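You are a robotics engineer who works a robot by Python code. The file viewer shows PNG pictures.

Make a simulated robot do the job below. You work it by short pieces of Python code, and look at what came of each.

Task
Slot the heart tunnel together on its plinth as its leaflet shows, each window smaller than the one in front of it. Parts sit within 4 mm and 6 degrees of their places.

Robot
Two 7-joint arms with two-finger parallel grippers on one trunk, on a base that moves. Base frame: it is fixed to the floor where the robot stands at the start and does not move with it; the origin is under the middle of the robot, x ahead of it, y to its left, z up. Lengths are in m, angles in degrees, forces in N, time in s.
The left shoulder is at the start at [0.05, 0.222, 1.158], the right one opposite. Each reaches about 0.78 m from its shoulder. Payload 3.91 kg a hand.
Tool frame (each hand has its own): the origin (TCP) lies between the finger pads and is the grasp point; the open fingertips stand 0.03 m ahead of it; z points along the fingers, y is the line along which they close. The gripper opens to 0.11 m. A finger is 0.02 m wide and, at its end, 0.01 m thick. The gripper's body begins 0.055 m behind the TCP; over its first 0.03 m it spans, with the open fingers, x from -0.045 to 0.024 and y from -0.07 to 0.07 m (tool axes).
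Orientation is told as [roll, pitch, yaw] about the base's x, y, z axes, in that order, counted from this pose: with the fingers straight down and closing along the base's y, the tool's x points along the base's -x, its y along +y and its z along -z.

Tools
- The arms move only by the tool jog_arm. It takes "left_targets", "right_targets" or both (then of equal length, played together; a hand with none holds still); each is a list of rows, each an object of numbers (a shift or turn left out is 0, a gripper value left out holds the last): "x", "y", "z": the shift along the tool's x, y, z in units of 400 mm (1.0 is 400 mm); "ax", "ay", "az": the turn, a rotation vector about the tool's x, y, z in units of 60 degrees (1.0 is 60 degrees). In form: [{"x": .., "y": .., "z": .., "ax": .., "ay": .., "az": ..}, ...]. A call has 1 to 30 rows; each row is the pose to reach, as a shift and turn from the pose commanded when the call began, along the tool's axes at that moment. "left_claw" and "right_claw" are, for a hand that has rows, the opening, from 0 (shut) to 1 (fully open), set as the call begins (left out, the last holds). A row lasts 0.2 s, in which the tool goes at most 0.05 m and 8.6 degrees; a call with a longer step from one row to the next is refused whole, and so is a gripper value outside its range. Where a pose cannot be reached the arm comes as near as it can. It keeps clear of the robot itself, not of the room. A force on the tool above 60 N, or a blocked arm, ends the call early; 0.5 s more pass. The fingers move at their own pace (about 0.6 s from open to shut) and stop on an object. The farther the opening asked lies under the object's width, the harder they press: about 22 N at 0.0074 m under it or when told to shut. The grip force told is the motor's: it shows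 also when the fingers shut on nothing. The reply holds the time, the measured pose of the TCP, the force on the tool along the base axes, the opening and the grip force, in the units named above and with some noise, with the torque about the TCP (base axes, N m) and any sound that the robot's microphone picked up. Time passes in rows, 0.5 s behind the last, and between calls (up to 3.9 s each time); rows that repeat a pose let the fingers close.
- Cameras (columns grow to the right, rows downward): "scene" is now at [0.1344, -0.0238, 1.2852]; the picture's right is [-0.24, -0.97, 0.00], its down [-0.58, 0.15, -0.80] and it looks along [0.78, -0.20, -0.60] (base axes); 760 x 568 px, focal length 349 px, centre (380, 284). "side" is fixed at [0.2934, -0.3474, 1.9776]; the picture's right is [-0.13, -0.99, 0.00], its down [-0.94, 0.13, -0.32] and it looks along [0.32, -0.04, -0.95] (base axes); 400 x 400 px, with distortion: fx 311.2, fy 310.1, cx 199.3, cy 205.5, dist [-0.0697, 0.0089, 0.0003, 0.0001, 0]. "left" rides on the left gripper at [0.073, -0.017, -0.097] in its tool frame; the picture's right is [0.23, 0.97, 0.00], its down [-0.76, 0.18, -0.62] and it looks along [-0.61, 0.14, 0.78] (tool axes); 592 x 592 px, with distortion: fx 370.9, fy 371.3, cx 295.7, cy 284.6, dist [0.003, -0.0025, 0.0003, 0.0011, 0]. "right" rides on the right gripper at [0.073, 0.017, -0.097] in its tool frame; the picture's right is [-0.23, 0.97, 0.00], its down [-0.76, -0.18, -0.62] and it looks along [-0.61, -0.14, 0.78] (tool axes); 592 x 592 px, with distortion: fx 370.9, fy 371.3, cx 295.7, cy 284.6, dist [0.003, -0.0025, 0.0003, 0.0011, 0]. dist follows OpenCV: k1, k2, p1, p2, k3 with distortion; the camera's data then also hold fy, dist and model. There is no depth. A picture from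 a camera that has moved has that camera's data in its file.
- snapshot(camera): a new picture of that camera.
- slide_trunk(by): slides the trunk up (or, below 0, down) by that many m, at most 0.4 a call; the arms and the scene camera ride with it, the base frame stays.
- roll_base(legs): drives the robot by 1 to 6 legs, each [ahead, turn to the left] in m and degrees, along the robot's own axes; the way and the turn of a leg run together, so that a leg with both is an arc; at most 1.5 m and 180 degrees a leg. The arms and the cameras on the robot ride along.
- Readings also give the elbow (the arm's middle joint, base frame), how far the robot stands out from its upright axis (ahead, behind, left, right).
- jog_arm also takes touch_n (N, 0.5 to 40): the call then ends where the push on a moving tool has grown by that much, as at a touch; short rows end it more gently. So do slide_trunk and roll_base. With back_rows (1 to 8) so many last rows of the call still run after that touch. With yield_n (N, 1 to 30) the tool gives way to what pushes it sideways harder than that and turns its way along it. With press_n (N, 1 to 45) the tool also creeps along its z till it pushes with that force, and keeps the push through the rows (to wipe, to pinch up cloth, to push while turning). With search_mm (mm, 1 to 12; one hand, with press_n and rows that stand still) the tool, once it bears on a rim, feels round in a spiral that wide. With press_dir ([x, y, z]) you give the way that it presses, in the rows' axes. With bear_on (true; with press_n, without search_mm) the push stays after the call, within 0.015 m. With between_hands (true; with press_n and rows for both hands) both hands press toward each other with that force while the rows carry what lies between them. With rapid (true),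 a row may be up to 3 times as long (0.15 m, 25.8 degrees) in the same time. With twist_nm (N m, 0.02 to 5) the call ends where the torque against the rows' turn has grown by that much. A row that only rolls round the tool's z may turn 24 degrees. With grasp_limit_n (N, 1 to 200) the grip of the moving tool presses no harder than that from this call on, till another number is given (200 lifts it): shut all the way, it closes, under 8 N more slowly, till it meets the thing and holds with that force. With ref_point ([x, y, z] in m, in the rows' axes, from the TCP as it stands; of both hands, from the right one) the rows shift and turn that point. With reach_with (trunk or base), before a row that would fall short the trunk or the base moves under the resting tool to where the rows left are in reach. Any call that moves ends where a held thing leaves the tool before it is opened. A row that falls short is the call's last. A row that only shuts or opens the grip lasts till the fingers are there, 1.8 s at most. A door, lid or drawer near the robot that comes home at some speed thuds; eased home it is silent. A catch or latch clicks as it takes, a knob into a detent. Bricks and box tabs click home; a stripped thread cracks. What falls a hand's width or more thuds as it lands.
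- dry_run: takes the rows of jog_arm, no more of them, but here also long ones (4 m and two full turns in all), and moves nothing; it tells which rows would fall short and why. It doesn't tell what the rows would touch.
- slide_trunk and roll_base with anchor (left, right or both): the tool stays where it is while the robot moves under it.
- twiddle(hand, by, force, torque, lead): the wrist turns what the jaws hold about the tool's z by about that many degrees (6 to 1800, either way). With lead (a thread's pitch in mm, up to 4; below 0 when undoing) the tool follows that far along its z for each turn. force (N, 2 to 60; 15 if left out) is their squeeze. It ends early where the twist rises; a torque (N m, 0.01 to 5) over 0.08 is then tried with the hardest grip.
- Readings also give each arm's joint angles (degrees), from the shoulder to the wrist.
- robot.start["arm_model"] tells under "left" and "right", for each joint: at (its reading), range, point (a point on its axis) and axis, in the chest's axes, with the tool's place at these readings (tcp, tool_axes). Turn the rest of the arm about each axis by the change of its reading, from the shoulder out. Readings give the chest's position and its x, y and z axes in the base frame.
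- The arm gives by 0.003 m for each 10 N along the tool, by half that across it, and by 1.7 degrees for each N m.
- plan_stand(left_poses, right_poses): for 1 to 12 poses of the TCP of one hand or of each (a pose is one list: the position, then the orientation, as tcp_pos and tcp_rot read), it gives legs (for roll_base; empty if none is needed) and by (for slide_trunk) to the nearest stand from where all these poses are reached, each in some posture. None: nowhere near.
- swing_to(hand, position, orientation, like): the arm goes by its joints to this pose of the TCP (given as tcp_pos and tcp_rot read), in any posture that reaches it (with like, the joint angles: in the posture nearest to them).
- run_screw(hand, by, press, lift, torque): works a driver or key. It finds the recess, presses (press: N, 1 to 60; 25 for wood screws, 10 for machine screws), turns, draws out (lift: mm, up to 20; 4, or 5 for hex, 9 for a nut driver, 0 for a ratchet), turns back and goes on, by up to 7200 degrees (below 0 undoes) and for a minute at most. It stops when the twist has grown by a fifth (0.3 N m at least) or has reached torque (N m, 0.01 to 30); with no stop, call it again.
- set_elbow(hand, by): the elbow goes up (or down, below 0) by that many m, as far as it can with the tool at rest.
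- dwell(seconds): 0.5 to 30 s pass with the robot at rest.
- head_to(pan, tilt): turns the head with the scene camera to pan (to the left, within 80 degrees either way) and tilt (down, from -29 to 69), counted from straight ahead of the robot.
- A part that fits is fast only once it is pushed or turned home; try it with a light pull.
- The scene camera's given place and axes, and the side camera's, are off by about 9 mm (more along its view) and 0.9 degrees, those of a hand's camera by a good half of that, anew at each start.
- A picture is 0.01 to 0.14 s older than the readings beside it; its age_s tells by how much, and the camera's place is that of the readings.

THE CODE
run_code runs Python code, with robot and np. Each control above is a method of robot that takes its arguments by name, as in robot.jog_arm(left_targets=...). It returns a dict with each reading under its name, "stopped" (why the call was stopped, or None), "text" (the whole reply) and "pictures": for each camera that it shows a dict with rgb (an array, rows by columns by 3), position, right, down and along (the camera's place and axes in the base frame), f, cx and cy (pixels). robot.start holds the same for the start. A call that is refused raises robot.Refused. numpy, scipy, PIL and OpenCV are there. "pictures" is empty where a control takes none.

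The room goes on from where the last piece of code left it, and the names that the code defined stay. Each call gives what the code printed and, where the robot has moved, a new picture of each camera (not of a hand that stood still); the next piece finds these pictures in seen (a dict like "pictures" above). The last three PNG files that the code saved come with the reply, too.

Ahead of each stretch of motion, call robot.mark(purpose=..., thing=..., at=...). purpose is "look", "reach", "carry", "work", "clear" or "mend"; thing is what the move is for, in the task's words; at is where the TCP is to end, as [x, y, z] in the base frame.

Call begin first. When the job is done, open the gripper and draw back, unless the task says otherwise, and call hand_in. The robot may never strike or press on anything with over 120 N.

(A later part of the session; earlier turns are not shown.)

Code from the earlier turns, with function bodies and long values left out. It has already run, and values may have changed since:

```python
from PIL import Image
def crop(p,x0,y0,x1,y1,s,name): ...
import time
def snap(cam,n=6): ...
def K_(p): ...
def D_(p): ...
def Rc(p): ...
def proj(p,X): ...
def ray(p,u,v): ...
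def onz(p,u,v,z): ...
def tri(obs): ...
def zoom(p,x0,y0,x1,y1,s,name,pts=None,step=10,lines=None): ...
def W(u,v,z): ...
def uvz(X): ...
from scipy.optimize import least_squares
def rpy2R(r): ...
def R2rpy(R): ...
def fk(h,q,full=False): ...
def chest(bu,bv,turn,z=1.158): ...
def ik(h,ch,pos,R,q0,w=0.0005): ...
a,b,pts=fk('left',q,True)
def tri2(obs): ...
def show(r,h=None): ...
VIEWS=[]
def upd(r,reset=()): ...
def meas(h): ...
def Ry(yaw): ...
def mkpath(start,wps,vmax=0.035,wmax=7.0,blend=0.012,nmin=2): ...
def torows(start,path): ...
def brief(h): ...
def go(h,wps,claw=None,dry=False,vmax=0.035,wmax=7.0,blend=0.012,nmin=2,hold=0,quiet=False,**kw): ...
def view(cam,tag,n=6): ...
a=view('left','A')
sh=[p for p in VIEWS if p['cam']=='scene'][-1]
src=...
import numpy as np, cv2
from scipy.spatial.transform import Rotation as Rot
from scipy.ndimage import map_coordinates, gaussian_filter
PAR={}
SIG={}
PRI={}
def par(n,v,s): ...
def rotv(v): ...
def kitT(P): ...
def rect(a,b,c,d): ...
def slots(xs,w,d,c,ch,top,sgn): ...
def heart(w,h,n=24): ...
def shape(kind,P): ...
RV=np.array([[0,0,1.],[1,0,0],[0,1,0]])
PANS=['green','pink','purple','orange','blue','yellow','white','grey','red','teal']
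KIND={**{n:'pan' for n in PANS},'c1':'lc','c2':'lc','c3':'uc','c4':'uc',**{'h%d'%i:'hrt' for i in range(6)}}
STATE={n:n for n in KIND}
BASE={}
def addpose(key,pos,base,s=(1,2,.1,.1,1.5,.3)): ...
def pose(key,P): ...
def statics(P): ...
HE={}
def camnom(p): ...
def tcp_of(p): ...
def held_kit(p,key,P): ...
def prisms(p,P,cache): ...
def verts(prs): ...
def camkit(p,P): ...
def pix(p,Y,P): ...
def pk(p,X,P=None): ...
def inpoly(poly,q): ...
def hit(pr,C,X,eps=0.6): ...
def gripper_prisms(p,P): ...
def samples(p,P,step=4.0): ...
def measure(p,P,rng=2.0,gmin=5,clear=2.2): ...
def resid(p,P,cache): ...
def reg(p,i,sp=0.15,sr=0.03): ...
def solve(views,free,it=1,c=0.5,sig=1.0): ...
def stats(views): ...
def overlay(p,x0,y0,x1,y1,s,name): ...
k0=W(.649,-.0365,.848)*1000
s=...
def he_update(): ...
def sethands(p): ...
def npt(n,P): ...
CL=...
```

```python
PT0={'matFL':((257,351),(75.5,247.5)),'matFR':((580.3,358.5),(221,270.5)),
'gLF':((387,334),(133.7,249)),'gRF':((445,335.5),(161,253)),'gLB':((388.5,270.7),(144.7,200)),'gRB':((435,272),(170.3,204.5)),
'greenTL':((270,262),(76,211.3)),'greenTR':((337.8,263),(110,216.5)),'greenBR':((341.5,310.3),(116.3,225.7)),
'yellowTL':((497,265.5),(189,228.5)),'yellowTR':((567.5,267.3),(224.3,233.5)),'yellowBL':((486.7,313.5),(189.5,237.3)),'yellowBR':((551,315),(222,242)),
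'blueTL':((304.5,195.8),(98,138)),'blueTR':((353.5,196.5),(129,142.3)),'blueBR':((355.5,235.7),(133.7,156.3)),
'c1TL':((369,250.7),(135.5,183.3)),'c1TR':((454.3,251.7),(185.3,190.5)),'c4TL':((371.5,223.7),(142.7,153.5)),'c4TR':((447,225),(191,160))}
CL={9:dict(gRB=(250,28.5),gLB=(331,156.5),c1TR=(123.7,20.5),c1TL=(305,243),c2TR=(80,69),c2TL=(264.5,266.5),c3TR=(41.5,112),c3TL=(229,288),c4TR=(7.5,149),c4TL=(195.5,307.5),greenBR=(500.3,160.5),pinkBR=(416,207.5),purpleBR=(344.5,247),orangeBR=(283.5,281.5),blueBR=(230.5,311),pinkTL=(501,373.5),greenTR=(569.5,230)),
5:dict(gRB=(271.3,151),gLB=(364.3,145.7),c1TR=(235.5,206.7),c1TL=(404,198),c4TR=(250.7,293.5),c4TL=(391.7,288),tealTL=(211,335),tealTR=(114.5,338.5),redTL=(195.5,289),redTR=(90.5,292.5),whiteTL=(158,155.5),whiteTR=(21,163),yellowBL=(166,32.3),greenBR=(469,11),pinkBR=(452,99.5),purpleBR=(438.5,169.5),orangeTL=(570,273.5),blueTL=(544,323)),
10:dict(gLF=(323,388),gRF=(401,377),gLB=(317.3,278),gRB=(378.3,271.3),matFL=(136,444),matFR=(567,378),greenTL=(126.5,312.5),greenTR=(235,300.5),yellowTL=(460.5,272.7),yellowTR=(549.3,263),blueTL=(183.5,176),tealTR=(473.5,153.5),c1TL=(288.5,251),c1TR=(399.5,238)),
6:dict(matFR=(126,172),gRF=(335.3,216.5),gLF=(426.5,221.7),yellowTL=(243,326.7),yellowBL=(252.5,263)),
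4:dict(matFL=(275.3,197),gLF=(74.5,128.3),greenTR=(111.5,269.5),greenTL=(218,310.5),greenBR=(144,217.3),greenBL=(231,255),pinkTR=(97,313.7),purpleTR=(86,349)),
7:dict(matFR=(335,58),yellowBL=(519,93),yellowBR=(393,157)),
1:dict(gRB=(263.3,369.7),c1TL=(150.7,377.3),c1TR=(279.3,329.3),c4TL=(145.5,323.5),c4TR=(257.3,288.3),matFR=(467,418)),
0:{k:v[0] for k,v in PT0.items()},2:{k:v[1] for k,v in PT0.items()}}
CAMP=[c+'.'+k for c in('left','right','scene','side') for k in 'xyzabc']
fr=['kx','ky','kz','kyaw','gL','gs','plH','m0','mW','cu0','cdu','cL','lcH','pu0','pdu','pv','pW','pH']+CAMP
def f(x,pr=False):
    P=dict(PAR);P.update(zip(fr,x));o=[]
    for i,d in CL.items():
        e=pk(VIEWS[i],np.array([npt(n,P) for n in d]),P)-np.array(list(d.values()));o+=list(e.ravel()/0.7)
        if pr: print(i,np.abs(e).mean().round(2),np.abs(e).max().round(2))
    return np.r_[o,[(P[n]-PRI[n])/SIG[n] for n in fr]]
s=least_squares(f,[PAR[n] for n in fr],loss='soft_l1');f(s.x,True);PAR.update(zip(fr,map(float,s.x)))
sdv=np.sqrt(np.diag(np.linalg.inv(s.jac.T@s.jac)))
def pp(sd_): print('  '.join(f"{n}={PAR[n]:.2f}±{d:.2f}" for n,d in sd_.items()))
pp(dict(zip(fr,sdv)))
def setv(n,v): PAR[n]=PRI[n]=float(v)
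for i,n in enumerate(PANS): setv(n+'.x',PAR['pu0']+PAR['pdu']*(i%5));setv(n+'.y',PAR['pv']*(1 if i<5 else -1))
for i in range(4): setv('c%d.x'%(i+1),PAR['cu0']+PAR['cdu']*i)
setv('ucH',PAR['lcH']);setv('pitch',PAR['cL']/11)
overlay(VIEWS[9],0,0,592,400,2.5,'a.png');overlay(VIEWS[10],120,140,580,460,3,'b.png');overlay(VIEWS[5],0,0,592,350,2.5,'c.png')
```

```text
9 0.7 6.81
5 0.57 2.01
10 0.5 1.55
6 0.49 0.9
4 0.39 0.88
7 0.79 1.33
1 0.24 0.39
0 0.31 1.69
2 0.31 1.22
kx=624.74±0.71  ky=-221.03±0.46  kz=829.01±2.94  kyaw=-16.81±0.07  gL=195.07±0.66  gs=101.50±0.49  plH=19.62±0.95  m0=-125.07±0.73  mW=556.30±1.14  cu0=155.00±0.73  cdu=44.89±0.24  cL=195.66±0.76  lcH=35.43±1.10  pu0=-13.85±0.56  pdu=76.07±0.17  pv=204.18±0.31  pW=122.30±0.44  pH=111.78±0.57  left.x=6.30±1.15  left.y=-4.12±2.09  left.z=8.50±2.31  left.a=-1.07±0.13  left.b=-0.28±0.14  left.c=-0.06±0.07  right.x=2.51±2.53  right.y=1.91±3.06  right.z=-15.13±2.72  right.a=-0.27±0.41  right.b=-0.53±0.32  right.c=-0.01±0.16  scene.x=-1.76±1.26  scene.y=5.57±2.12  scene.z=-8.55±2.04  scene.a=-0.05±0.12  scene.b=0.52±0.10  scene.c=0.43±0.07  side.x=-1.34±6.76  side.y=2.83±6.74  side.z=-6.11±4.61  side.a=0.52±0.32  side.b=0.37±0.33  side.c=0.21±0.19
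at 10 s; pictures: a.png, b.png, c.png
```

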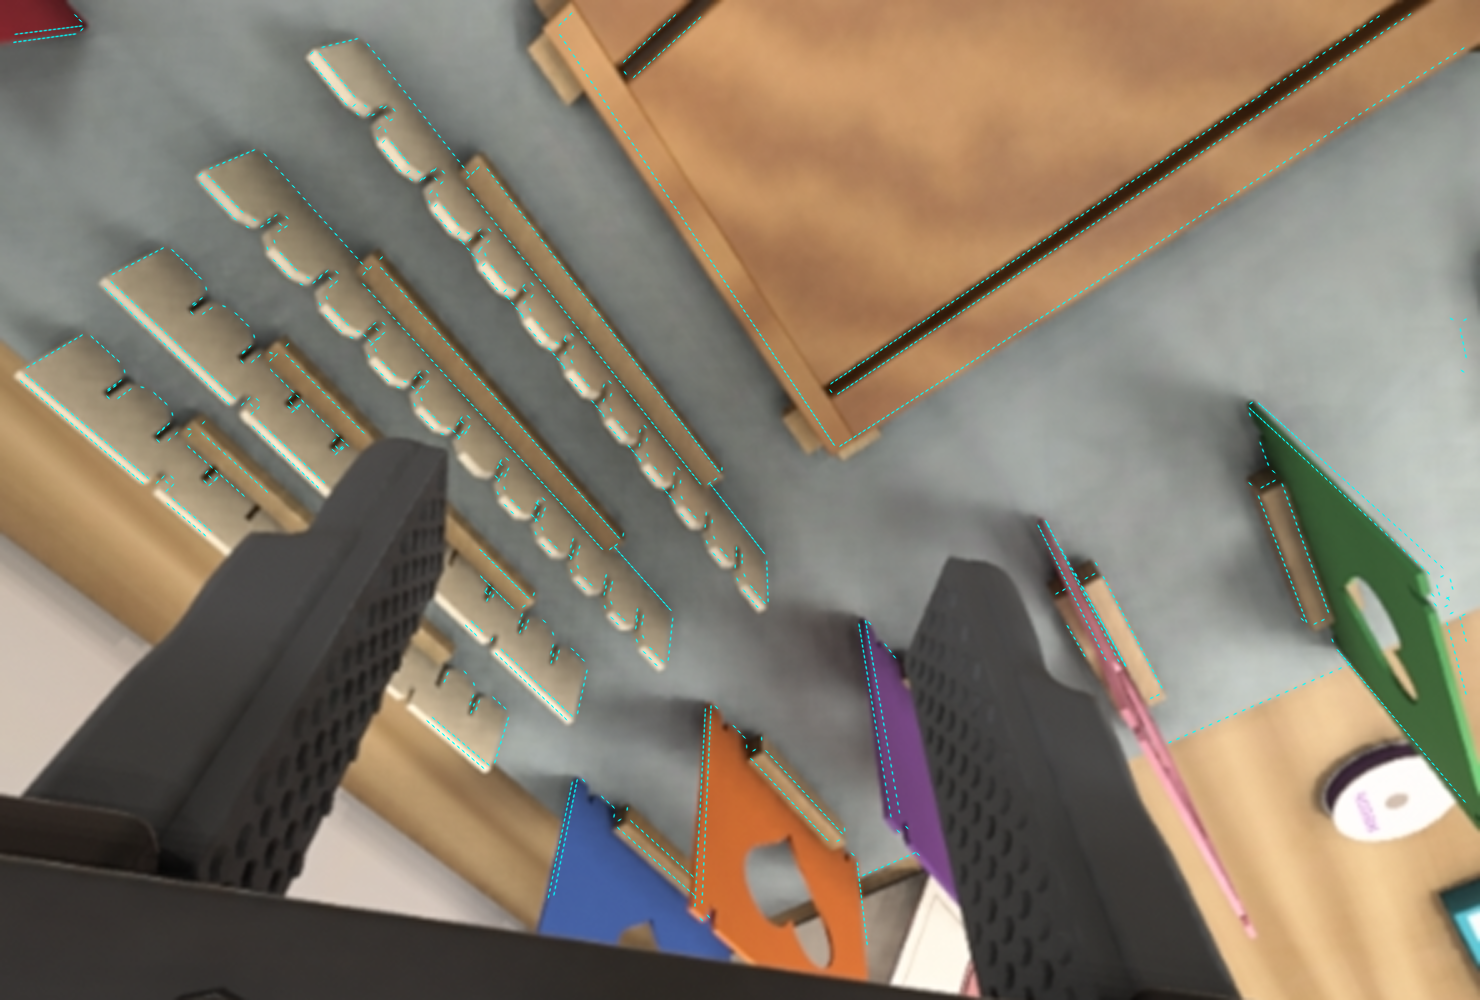

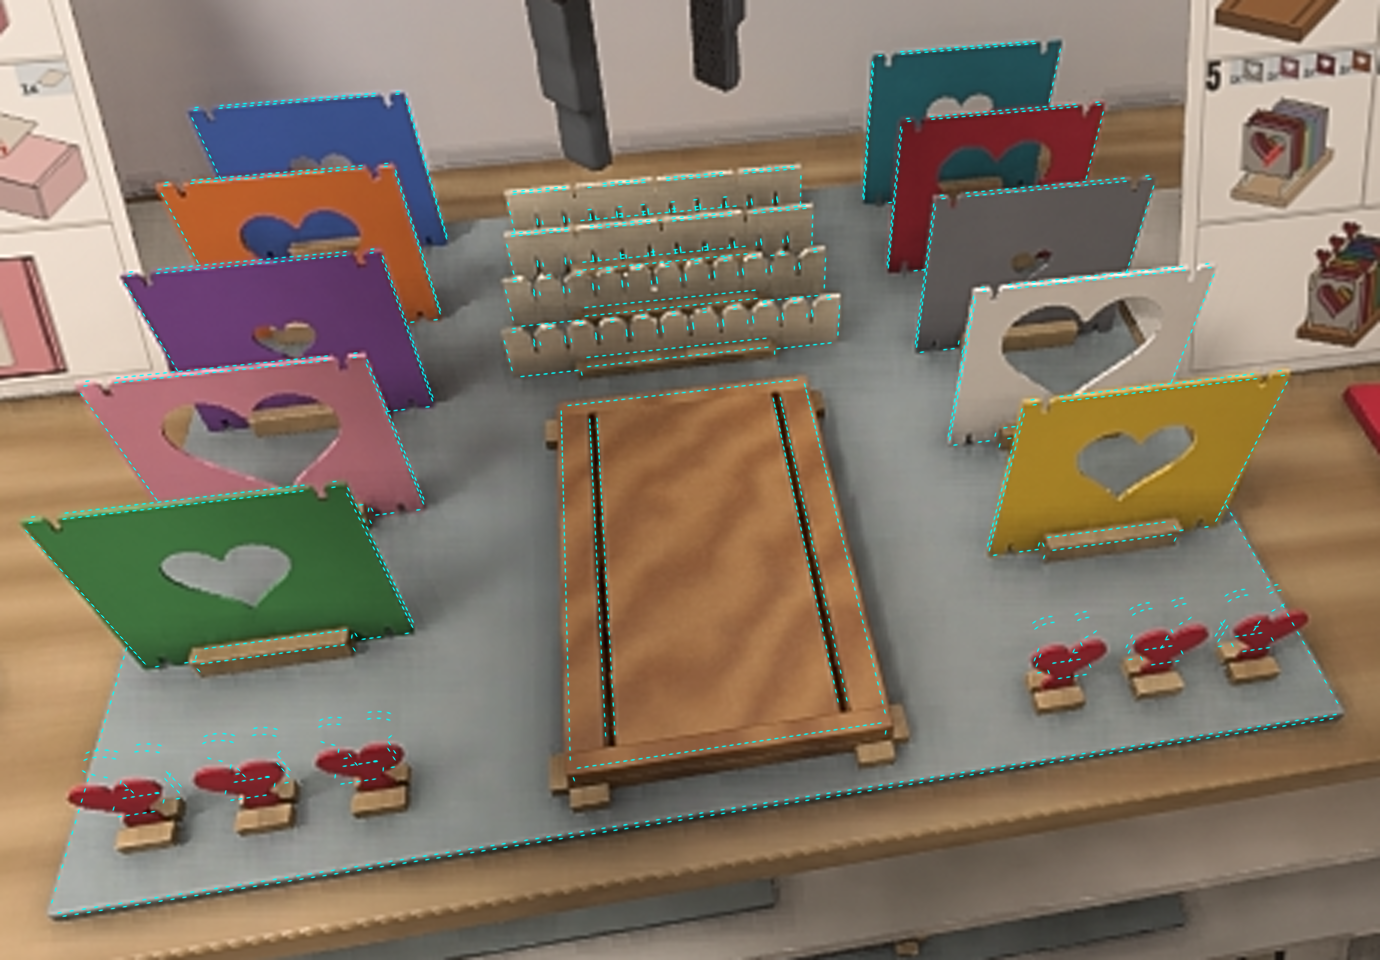

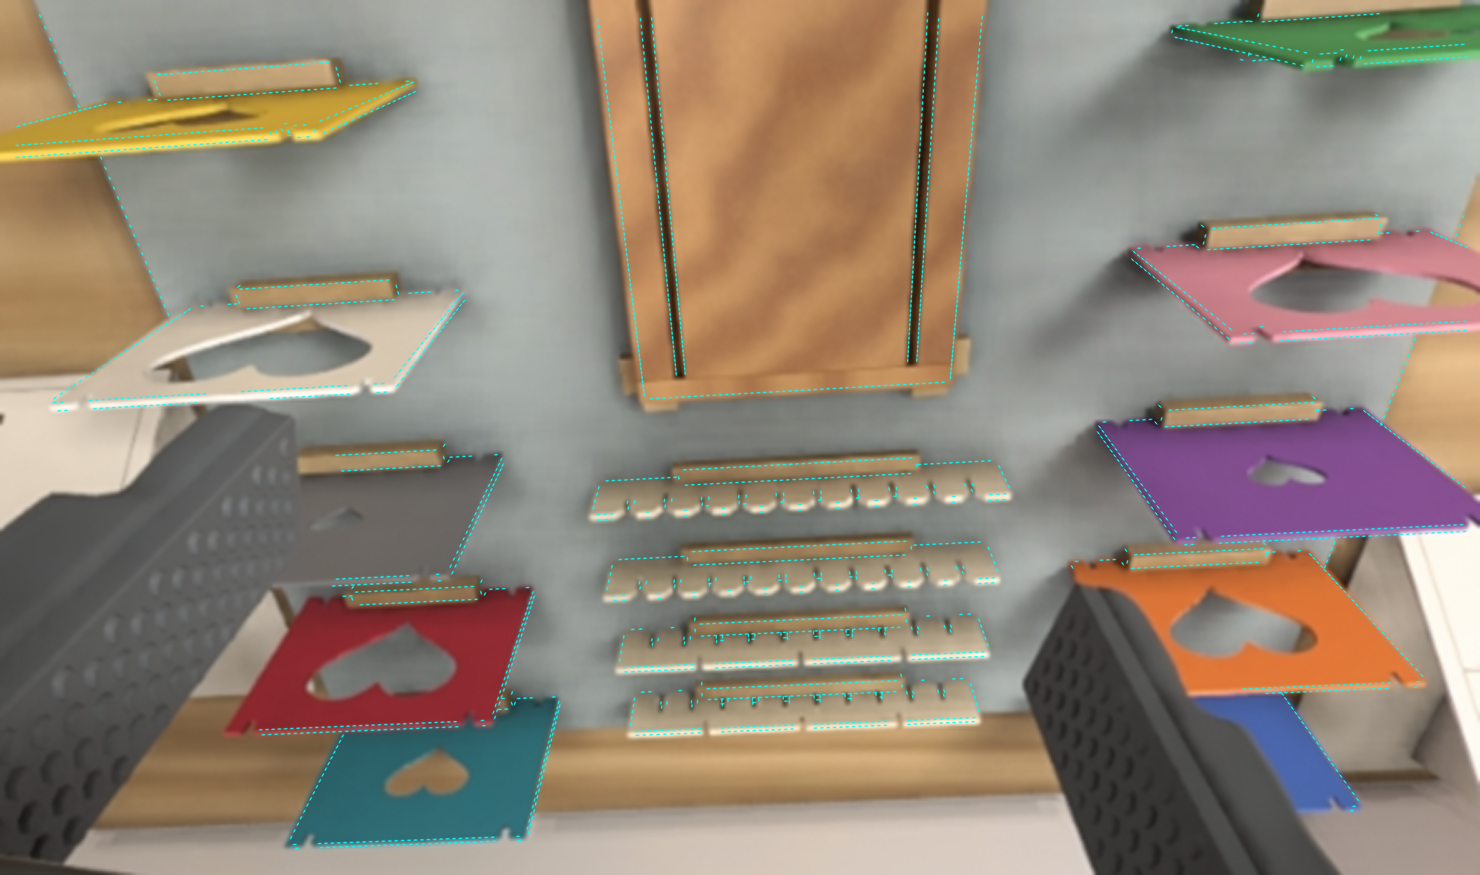

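```python
def backz(p,u,v,z=None,ax=2):
    R,C=camkit(p,PAR);n=cv2.undistortPoints(np.array([[[u,v]]],float),K_(p),D_(p)).ravel();d=R@np.r_[n,1];return C+d*(z-C[ax])/d[ax]
v=VIEWS[10]
for u_,v_ in [(158,420),(177.3,418),(198,414),(217,412),(236.7,408.5),(255,406.5)]: print(backz(v,u_,v_,8))
print(backz(v,160.5,424,0),backz(v,178,422,0))
for u_,v_ in [(142,405.5),(173.3,403),(165,399.3),(156.5,402.5),(161,411),(171,409.5)]: print('h',backz(v,u_,v_,-95,0))
for n,val in [('plL',219),('plW',140),('hu0',-95),('hdv',46),('rw',9),('crL',117),('prL',73),('hp',53.3),('prH',11),('crH',11)]: setv(n,val)
for i,vv in enumerate([250,204,158,-158,-204,-250]): setv('h%d.x'%i,-95);setv('h%d.y'%i,vv)
for n in ['gL','gs','plH','m0','mW','cu0','cdu','cL','lcH','pu0','pdu','pv','pW','pH','kx','ky','kz']: PRI[n]=PAR[n]
SHAPE=['cL','lcH','ucH','pitch','th','lcD','lcC','lcCh','ucD','ucC','ucCh','hp','hsD','pW','pH','gs','pDb','pDt','sw','hW','hH','hZ','stW','m0','mv','mW','mT','plu','plv','plyaw','plL','plW','plH','gL','gw','rg','rw','pu0','pdu','pv','prL','prH','cu0','cdu','crL','crH','hu0','hdv','hrL','hrH']
KIT=['kx','ky','kz','kyaw']
def pkeys(key,ks='xybc'): return [key+'.'+k for k in ks]
def vkeys(vs): return ['v%d.%s'%(p['id'],k) for p in vs for k in 'xyzabc']
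vs=[VIEWS[i] for i in (0,1,4,5,6,7,9,10)]
fr=KIT+SHAPE+CAMP[:18]+[k for n in KIND for k in pkeys(n)]
t0=time.time()
for rng in (3,2.5,2,1.5):
    for p in vs: measure(p,PAR,rng)
    sd_=solve(vs,fr+(vkeys(vs) if rng<2.2 else []),c=rng/3)
print(time.time()-t0);stats(vs);pp({k:sd_[k] for k in fr})
overlay(VIEWS[9],0,0,400,330,4,'a.png');overlay(VIEWS[10],120,280,430,460,5,'b.png');overlay(VIEWS[6],110,150,460,370,4,'c.png')
```

```text
[-102.4096  254.7887    8.    ]
[-103.5564  231.8867    8.    ]
[-102.3785  207.5565    8.    ]
[-103.4799  184.5671    8.    ]
[-102.7511  160.7446    8.    ]
[-103.7272  138.1896    8.    ]
[-104.3561  254.9319    0.    ] [-105.1846  233.9858    0.    ]
h [-95.     261.6976  36.7627]
h [-95.     228.5831  31.7149]
h [-95.     232.8337  43.7735]
h [-95.     244.461   38.9797]
h [-95.     249.6799  15.724 ]
h [-95.     237.9372  15.8054]
9.750466108322144
0 scene start 964 med 0.17 corr [np.float64(0.0), np.float64(0.01), np.float64(0.01), np.float64(0.01), np.float64(-0.01), np.float64(-0.0)]
1 scene drive 1628 med 0.11 corr [np.float64(-0.04), np.float64(-0.0), np.float64(-0.02), np.float64(-0.0), np.float64(0.02), np.float64(0.0)]
4 left start 467 med 0.17 corr [np.float64(-0.05), np.float64(0.04), np.float64(-0.03), np.float64(0.01), np.float64(0.02), np.float64(-0.0)]
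5 left drive 1742 med 0.18 corr [np.float64(0.05), np.float64(-0.04), np.float64(-0.09), np.float64(-0.01), np.float64(0.0), np.float64(0.0)]
6 right start 534 med 0.17 corr [np.float64(-0.01), np.float64(-0.02), np.float64(0.01), np.float64(-0.01), np.float64(0.0), np.float64(0.0)]
7 right drive 455 med 0.14 corr [np.float64(0.02), np.float64(0.02), np.float64(0.01), np.float64(0.01), np.float64(-0.01), np.float64(-0.0)]
9 left A 1397 med 0.19 corr [np.float64(0.01), np.float64(-0.02), np.float64(0.11), np.float64(0.01), np.float64(-0.01), np.float64(-0.0)]
10 scene A 1729 med 0.15 corr [np.float64(0.03), np.float64(0.01), np.float64(0.0), np.float64(0.01), np.float64(-0.01), np.float64(-0.0)]
kx=624.53±0.64  ky=-219.30±0.37  kz=826.03±1.56  kyaw=-16.74±0.04  cL=196.18±0.35  lcH=37.90±0.65  ucH=37.79±0.60  pitch=18.03±0.04  th=2.32±0.07  lcD=18.08±0.91  lcC=3.13±0.74  lcCh=4.10±0.86  ucD=18.41±0.76  ucC=3.26±0.95  ucCh=4.20±0.97  hp=54.28±0.49  hsD=7.84±0.99  pW=123.88±0.18  pH=111.09±0.27  gs=102.05±0.14  pDb=6.00±2.00  pDt=5.42±1.10  sw=3.09±0.17  hW=33.77±1.18  hH=43.78±0.97  hZ=15.67±1.25  stW=15.13±0.61  m0=-124.67±0.60  mv=0.08±0.19  mW=559.35±0.46  mT=0.66±0.35  plu=0.17±0.58  plv=0.18±0.15  plyaw=-0.02±0.04  plL=216.09±0.23  plW=139.93±0.20  plH=20.64±0.36  gL=196.93±0.74  gw=4.59±0.08  rg=3.51±0.19  rw=7.71±0.08  pu0=-14.75±0.58  pdu=76.07±0.08  pv=205.21±0.23  prL=69.95±0.37  prH=14.31±0.30  cu0=155.05±0.61  cdu=45.07±0.10  crL=120.12±0.51  crH=7.64±0.47  hu0=-94.52±0.67  hdv=47.67±0.51  hrL=17.47±0.90  hrH=8.03±0.78  left.x=8.19±0.42  left.y=-1.18±1.06  left.z=10.29±1.22  left.a=-0.52±0.06  left.b=-0.19±0.05  left.c=-0.12±0.04  right.x=1.79±0.91  right.y=3.25±1.19  right.z=-12.95±1.28  right.a=0.22±0.11  right.b=-0.22±0.11  right.c=-0.18±0.06  scene.x=-3.28±0.55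  scene.y=5.66±1.19  scene.z=-7.32±1.09  scene.a=-0.24±0.05  scene.b=0.52±0.05  scene.c=0.41±0.04  green.x=-14.65±0.60  green.y=205.10±0.24  green.b=1.75±0.11  green.c=0.18±0.09  pink.x=61.40±0.61  pink.y=205.10±0.28  pink.b=1.88±0.15  pink.c=-0.01±0.14  purple.x=137.91±0.66  purple.y=205.07±0.34  purple.b=1.47±0.23  purple.c=0.02±0.15  orange.x=214.01±0.70  orange.y=205.18±0.38  orange.b=1.62±0.30  orange.c=0.02±0.18  blue.x=290.17±0.89  blue.y=204.65±0.44  blue.b=0.82±0.53  blue.c=-0.03±0.25  yellow.x=-14.56±0.60  yellow.y=-205.25±0.25  yellow.b=1.84±0.12  yellow.c=0.01±0.09  white.x=61.51±0.68  white.y=-204.99±0.28  white.b=1.77±0.24  white.c=-0.08±0.15  grey.x=137.87±0.81  grey.y=-205.00±0.31  grey.b=1.59±0.40  grey.c=-0.02±0.26  red.x=214.08±0.75  red.y=-205.17±0.36  red.b=1.61±0.35  red.c=-0.01±0.21  teal.x=290.01±1.06  teal.y=-204.89±0.45  teal.b=1.05±0.58  teal.c=0.04±0.26  c1.x=154.92±0.64  c1.y=0.00±0.21  c1.b=0.48±0.62  c1.c=-0.04±0.11  c2.x=200.27±0.67  c2.y=0.06±0.21  c2.b=-0.52±0.73  c2.c=-0.12±0.12  c3.x=245.42±0.75  c3.y=-0.07±0.23  c3.b=-0.48±0.90  c3.c=-0.06±0.14  c4.x=290.69±0.81  c4.y=-0.08±0.23  c4.b=-1.03±1.01  c4.c=-0.11±0.16  h0.x=-94.19±0.86  h0.y=244.77±0.77  h0.b=-0.11±1.16  h0.c=-0.02±0.49  h1.x=-94.17±0.88  h1.y=197.68±0.63  h1.b=-0.26±1.21  h1.c=-0.01±0.48  h2.x=-94.79±1.08  h2.y=151.00±0.73  h2.b=0.39±1.49  h2.c=-0.05±0.49  h3.x=-94.61±0.86  h3.y=-156.59±0.66  h3.b=1.13±0.99  h3.c=0.09±0.48  h4.x=-94.86±0.82  h4.y=-197.34±0.50  h4.b=0.46±0.99  h4.c=0.03±0.45  h5.x=-94.29±0.80  h5.y=-244.44±0.53  h5.b=-0.36±0.92  h5.c=0.03±0.45
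at 10 s; pictures: a.png, b.png, c.png
```

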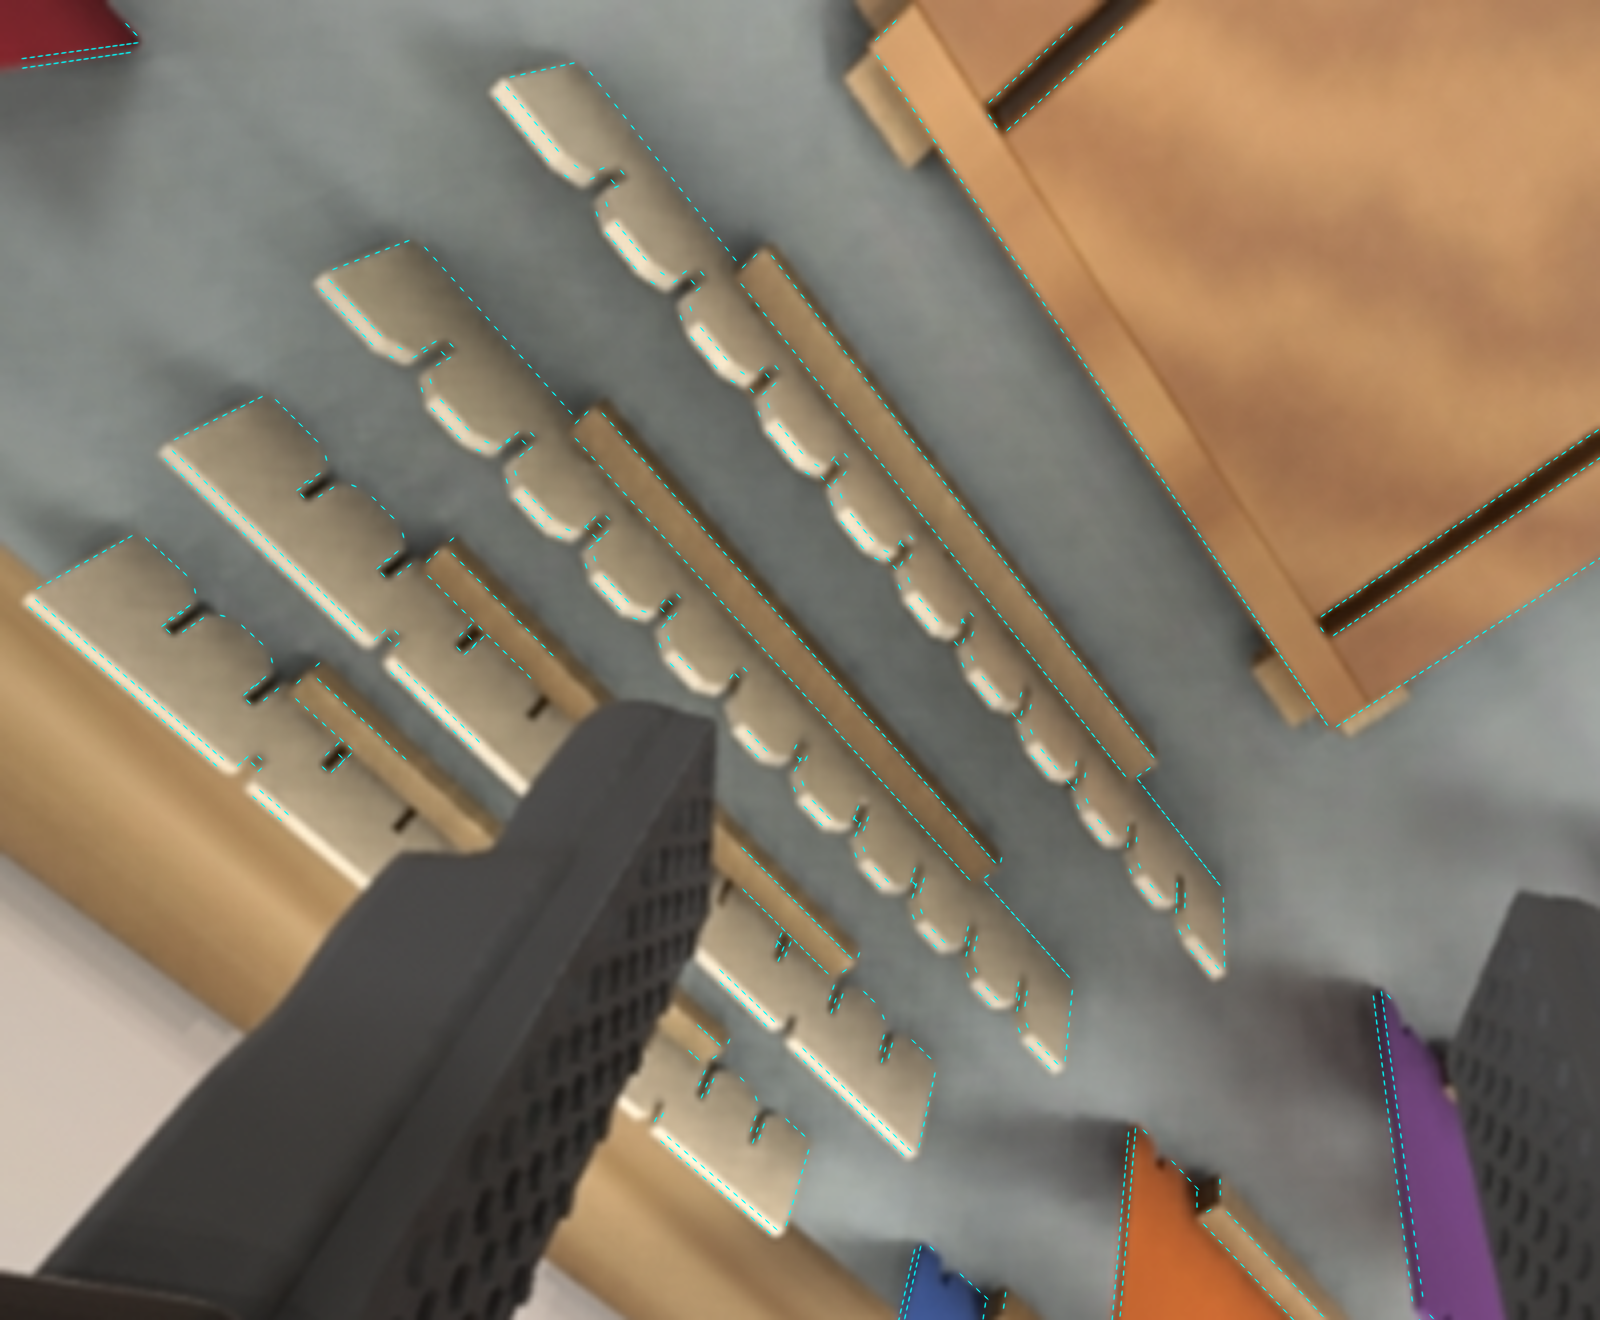

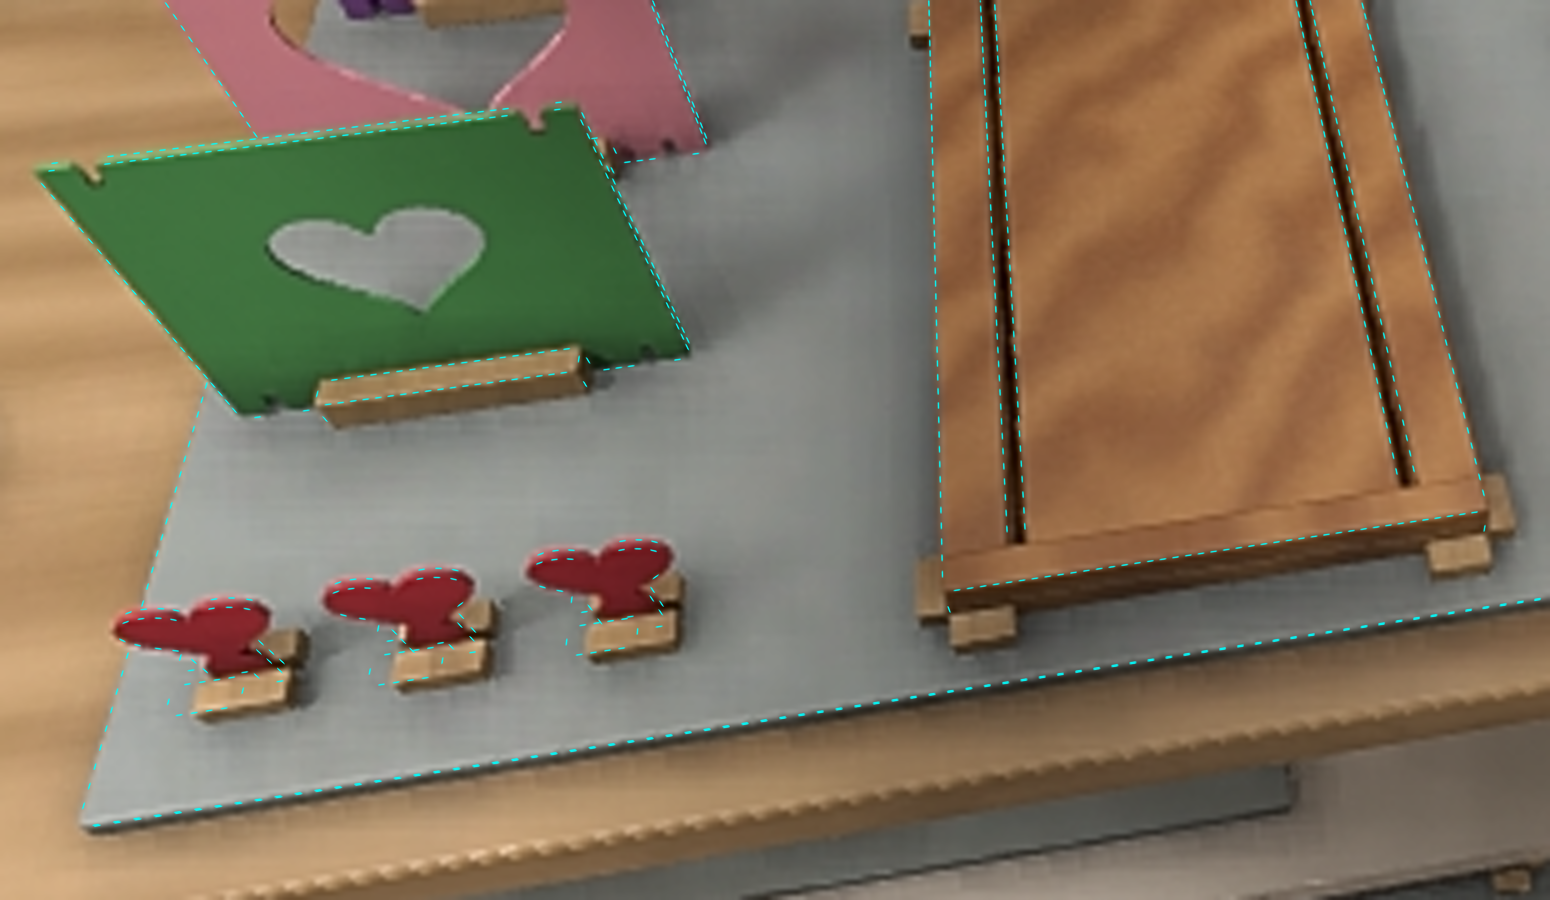

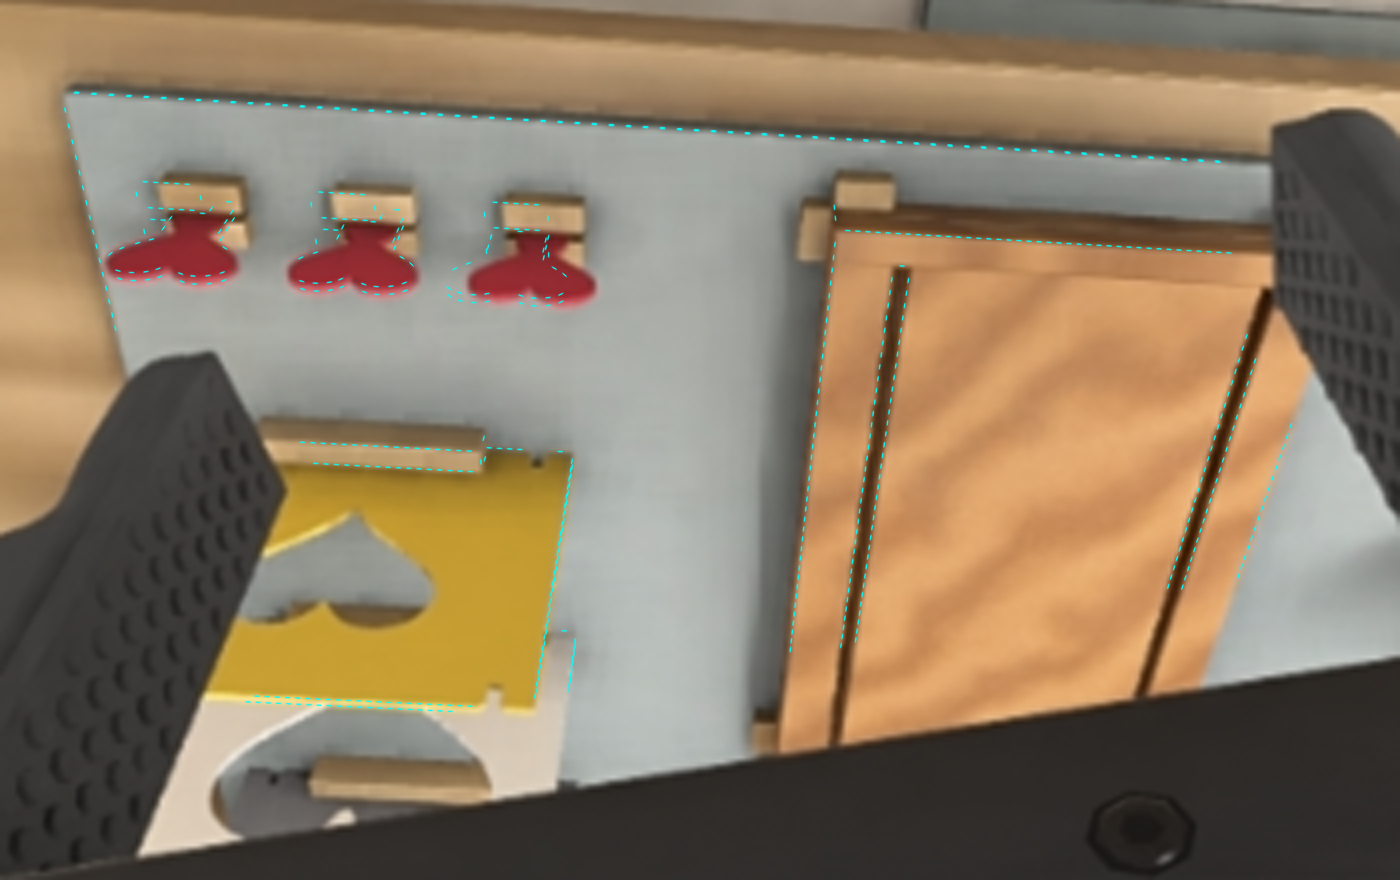

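```python
p=VIEWS[9];s=samples(p,PAR)
m=s['name']=='c3';print(sorted(set(zip(s['A'][m],s['B'][m])))[:200][-30:],m.sum())
overlay(p,20,0,180,170,8,'a.png')
overlay(p,220,0,360,190,7,'b.png')
# rectified face-on views
def rectify(p,R,t,x0,x1,y0,y1,s=10,off=0):
    xs=np.arange(x0,x1,1/s)+.5/s;ys=np.arange(y1,y0,-1/s)-.5/s;X,Y=np.meshgrid(xs,ys)
    Q=np.c_[X.ravel(),Y.ravel(),np.full(X.size,off)]@R.T+t;uv=pk(p,Q).astype(np.float32)
    return cv2.remap(p['rgb'],uv[:,0].reshape(X.shape),uv[:,1].reshape(X.shape),cv2.INTER_CUBIC)
def grid(im,x0,y1,s,step=10):
    im=im.copy()
    for x in range(int(np.ceil(x0/step))*step,int(x0+im.shape[1]/s)+1,step):
        a=int((x-x0)*s);cv2.line(im,(a,0),(a,6),(255,255,0),1);cv2.putText(im,str(x),(a-10,18),0,.35,(255,255,0),1,cv2.LINE_AA)
    for y in range(int(np.floor(y1/step))*step,int(y1-im.shape[0]/s),-step):
        a=int((y1-y)*s);cv2.line(im,(0,a),(6,a),(255,255,0),1);cv2.putText(im,str(y),(8,a+4),0,.35,(255,255,0),1,cv2.LINE_AA)
    return im
ims=[]
for i,n in [(1,'c1'),(5,'c1'),(1,'c4'),(5,'c3'),(9,'c3')]:
    R,t=pose(n,PAR);ims.append(grid(rectify(VIEWS[i],R,t,-105,105,-3,43,6,-1.5),-105,43,6))
Image.fromarray(np.concatenate(ims)).save('c.png')
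```

```text
[(np.int64(1252), np.int64(1253)), (np.int64(1253), np.int64(1254)), (np.int64(1254), np.int64(1255)), (np.int64(1255), np.int64(1256)), (np.int64(1256), np.int64(1257)), (np.int64(1257), np.int64(1258)), (np.int64(1258), np.int64(1259)), (np.int64(1259), np.int64(1260)), (np.int64(1260), np.int64(1261)), (np.int64(1264), np.int64(1265)), (np.int64(1265), np.int64(1266)), (np.int64(1266), np.int64(1267)), (np.int64(1294), np.int64(1295)), (np.int64(1296), np.int64(1297)), (np.int64(1300), np.int64(1301)), (np.int64(1302), np.int64(1303)), (np.int64(1304), np.int64(1305)), (np.int64(1305), np.int64(1306)), (np.int64(1306), np.int64(1307)), (np.int64(1308), np.int64(1309)), (np.int64(1310), np.int64(1311)), (np.int64(1311), np.int64(1312)), (np.int64(1312), np.int64(1313)), (np.int64(1318), np.int64(1319)), (np.int64(1324), np.int64(1325)), (np.int64(1326), np.int64(1327)), (np.int64(1327), np.int64(1328)), (np.int64(1328), np.int64(1329)), (np.int64(1330), np.int64(1331)), (np.int64(1331), np.int64(1250))] 123
at 10 s; pictures: a.png, b.png, c.png
```

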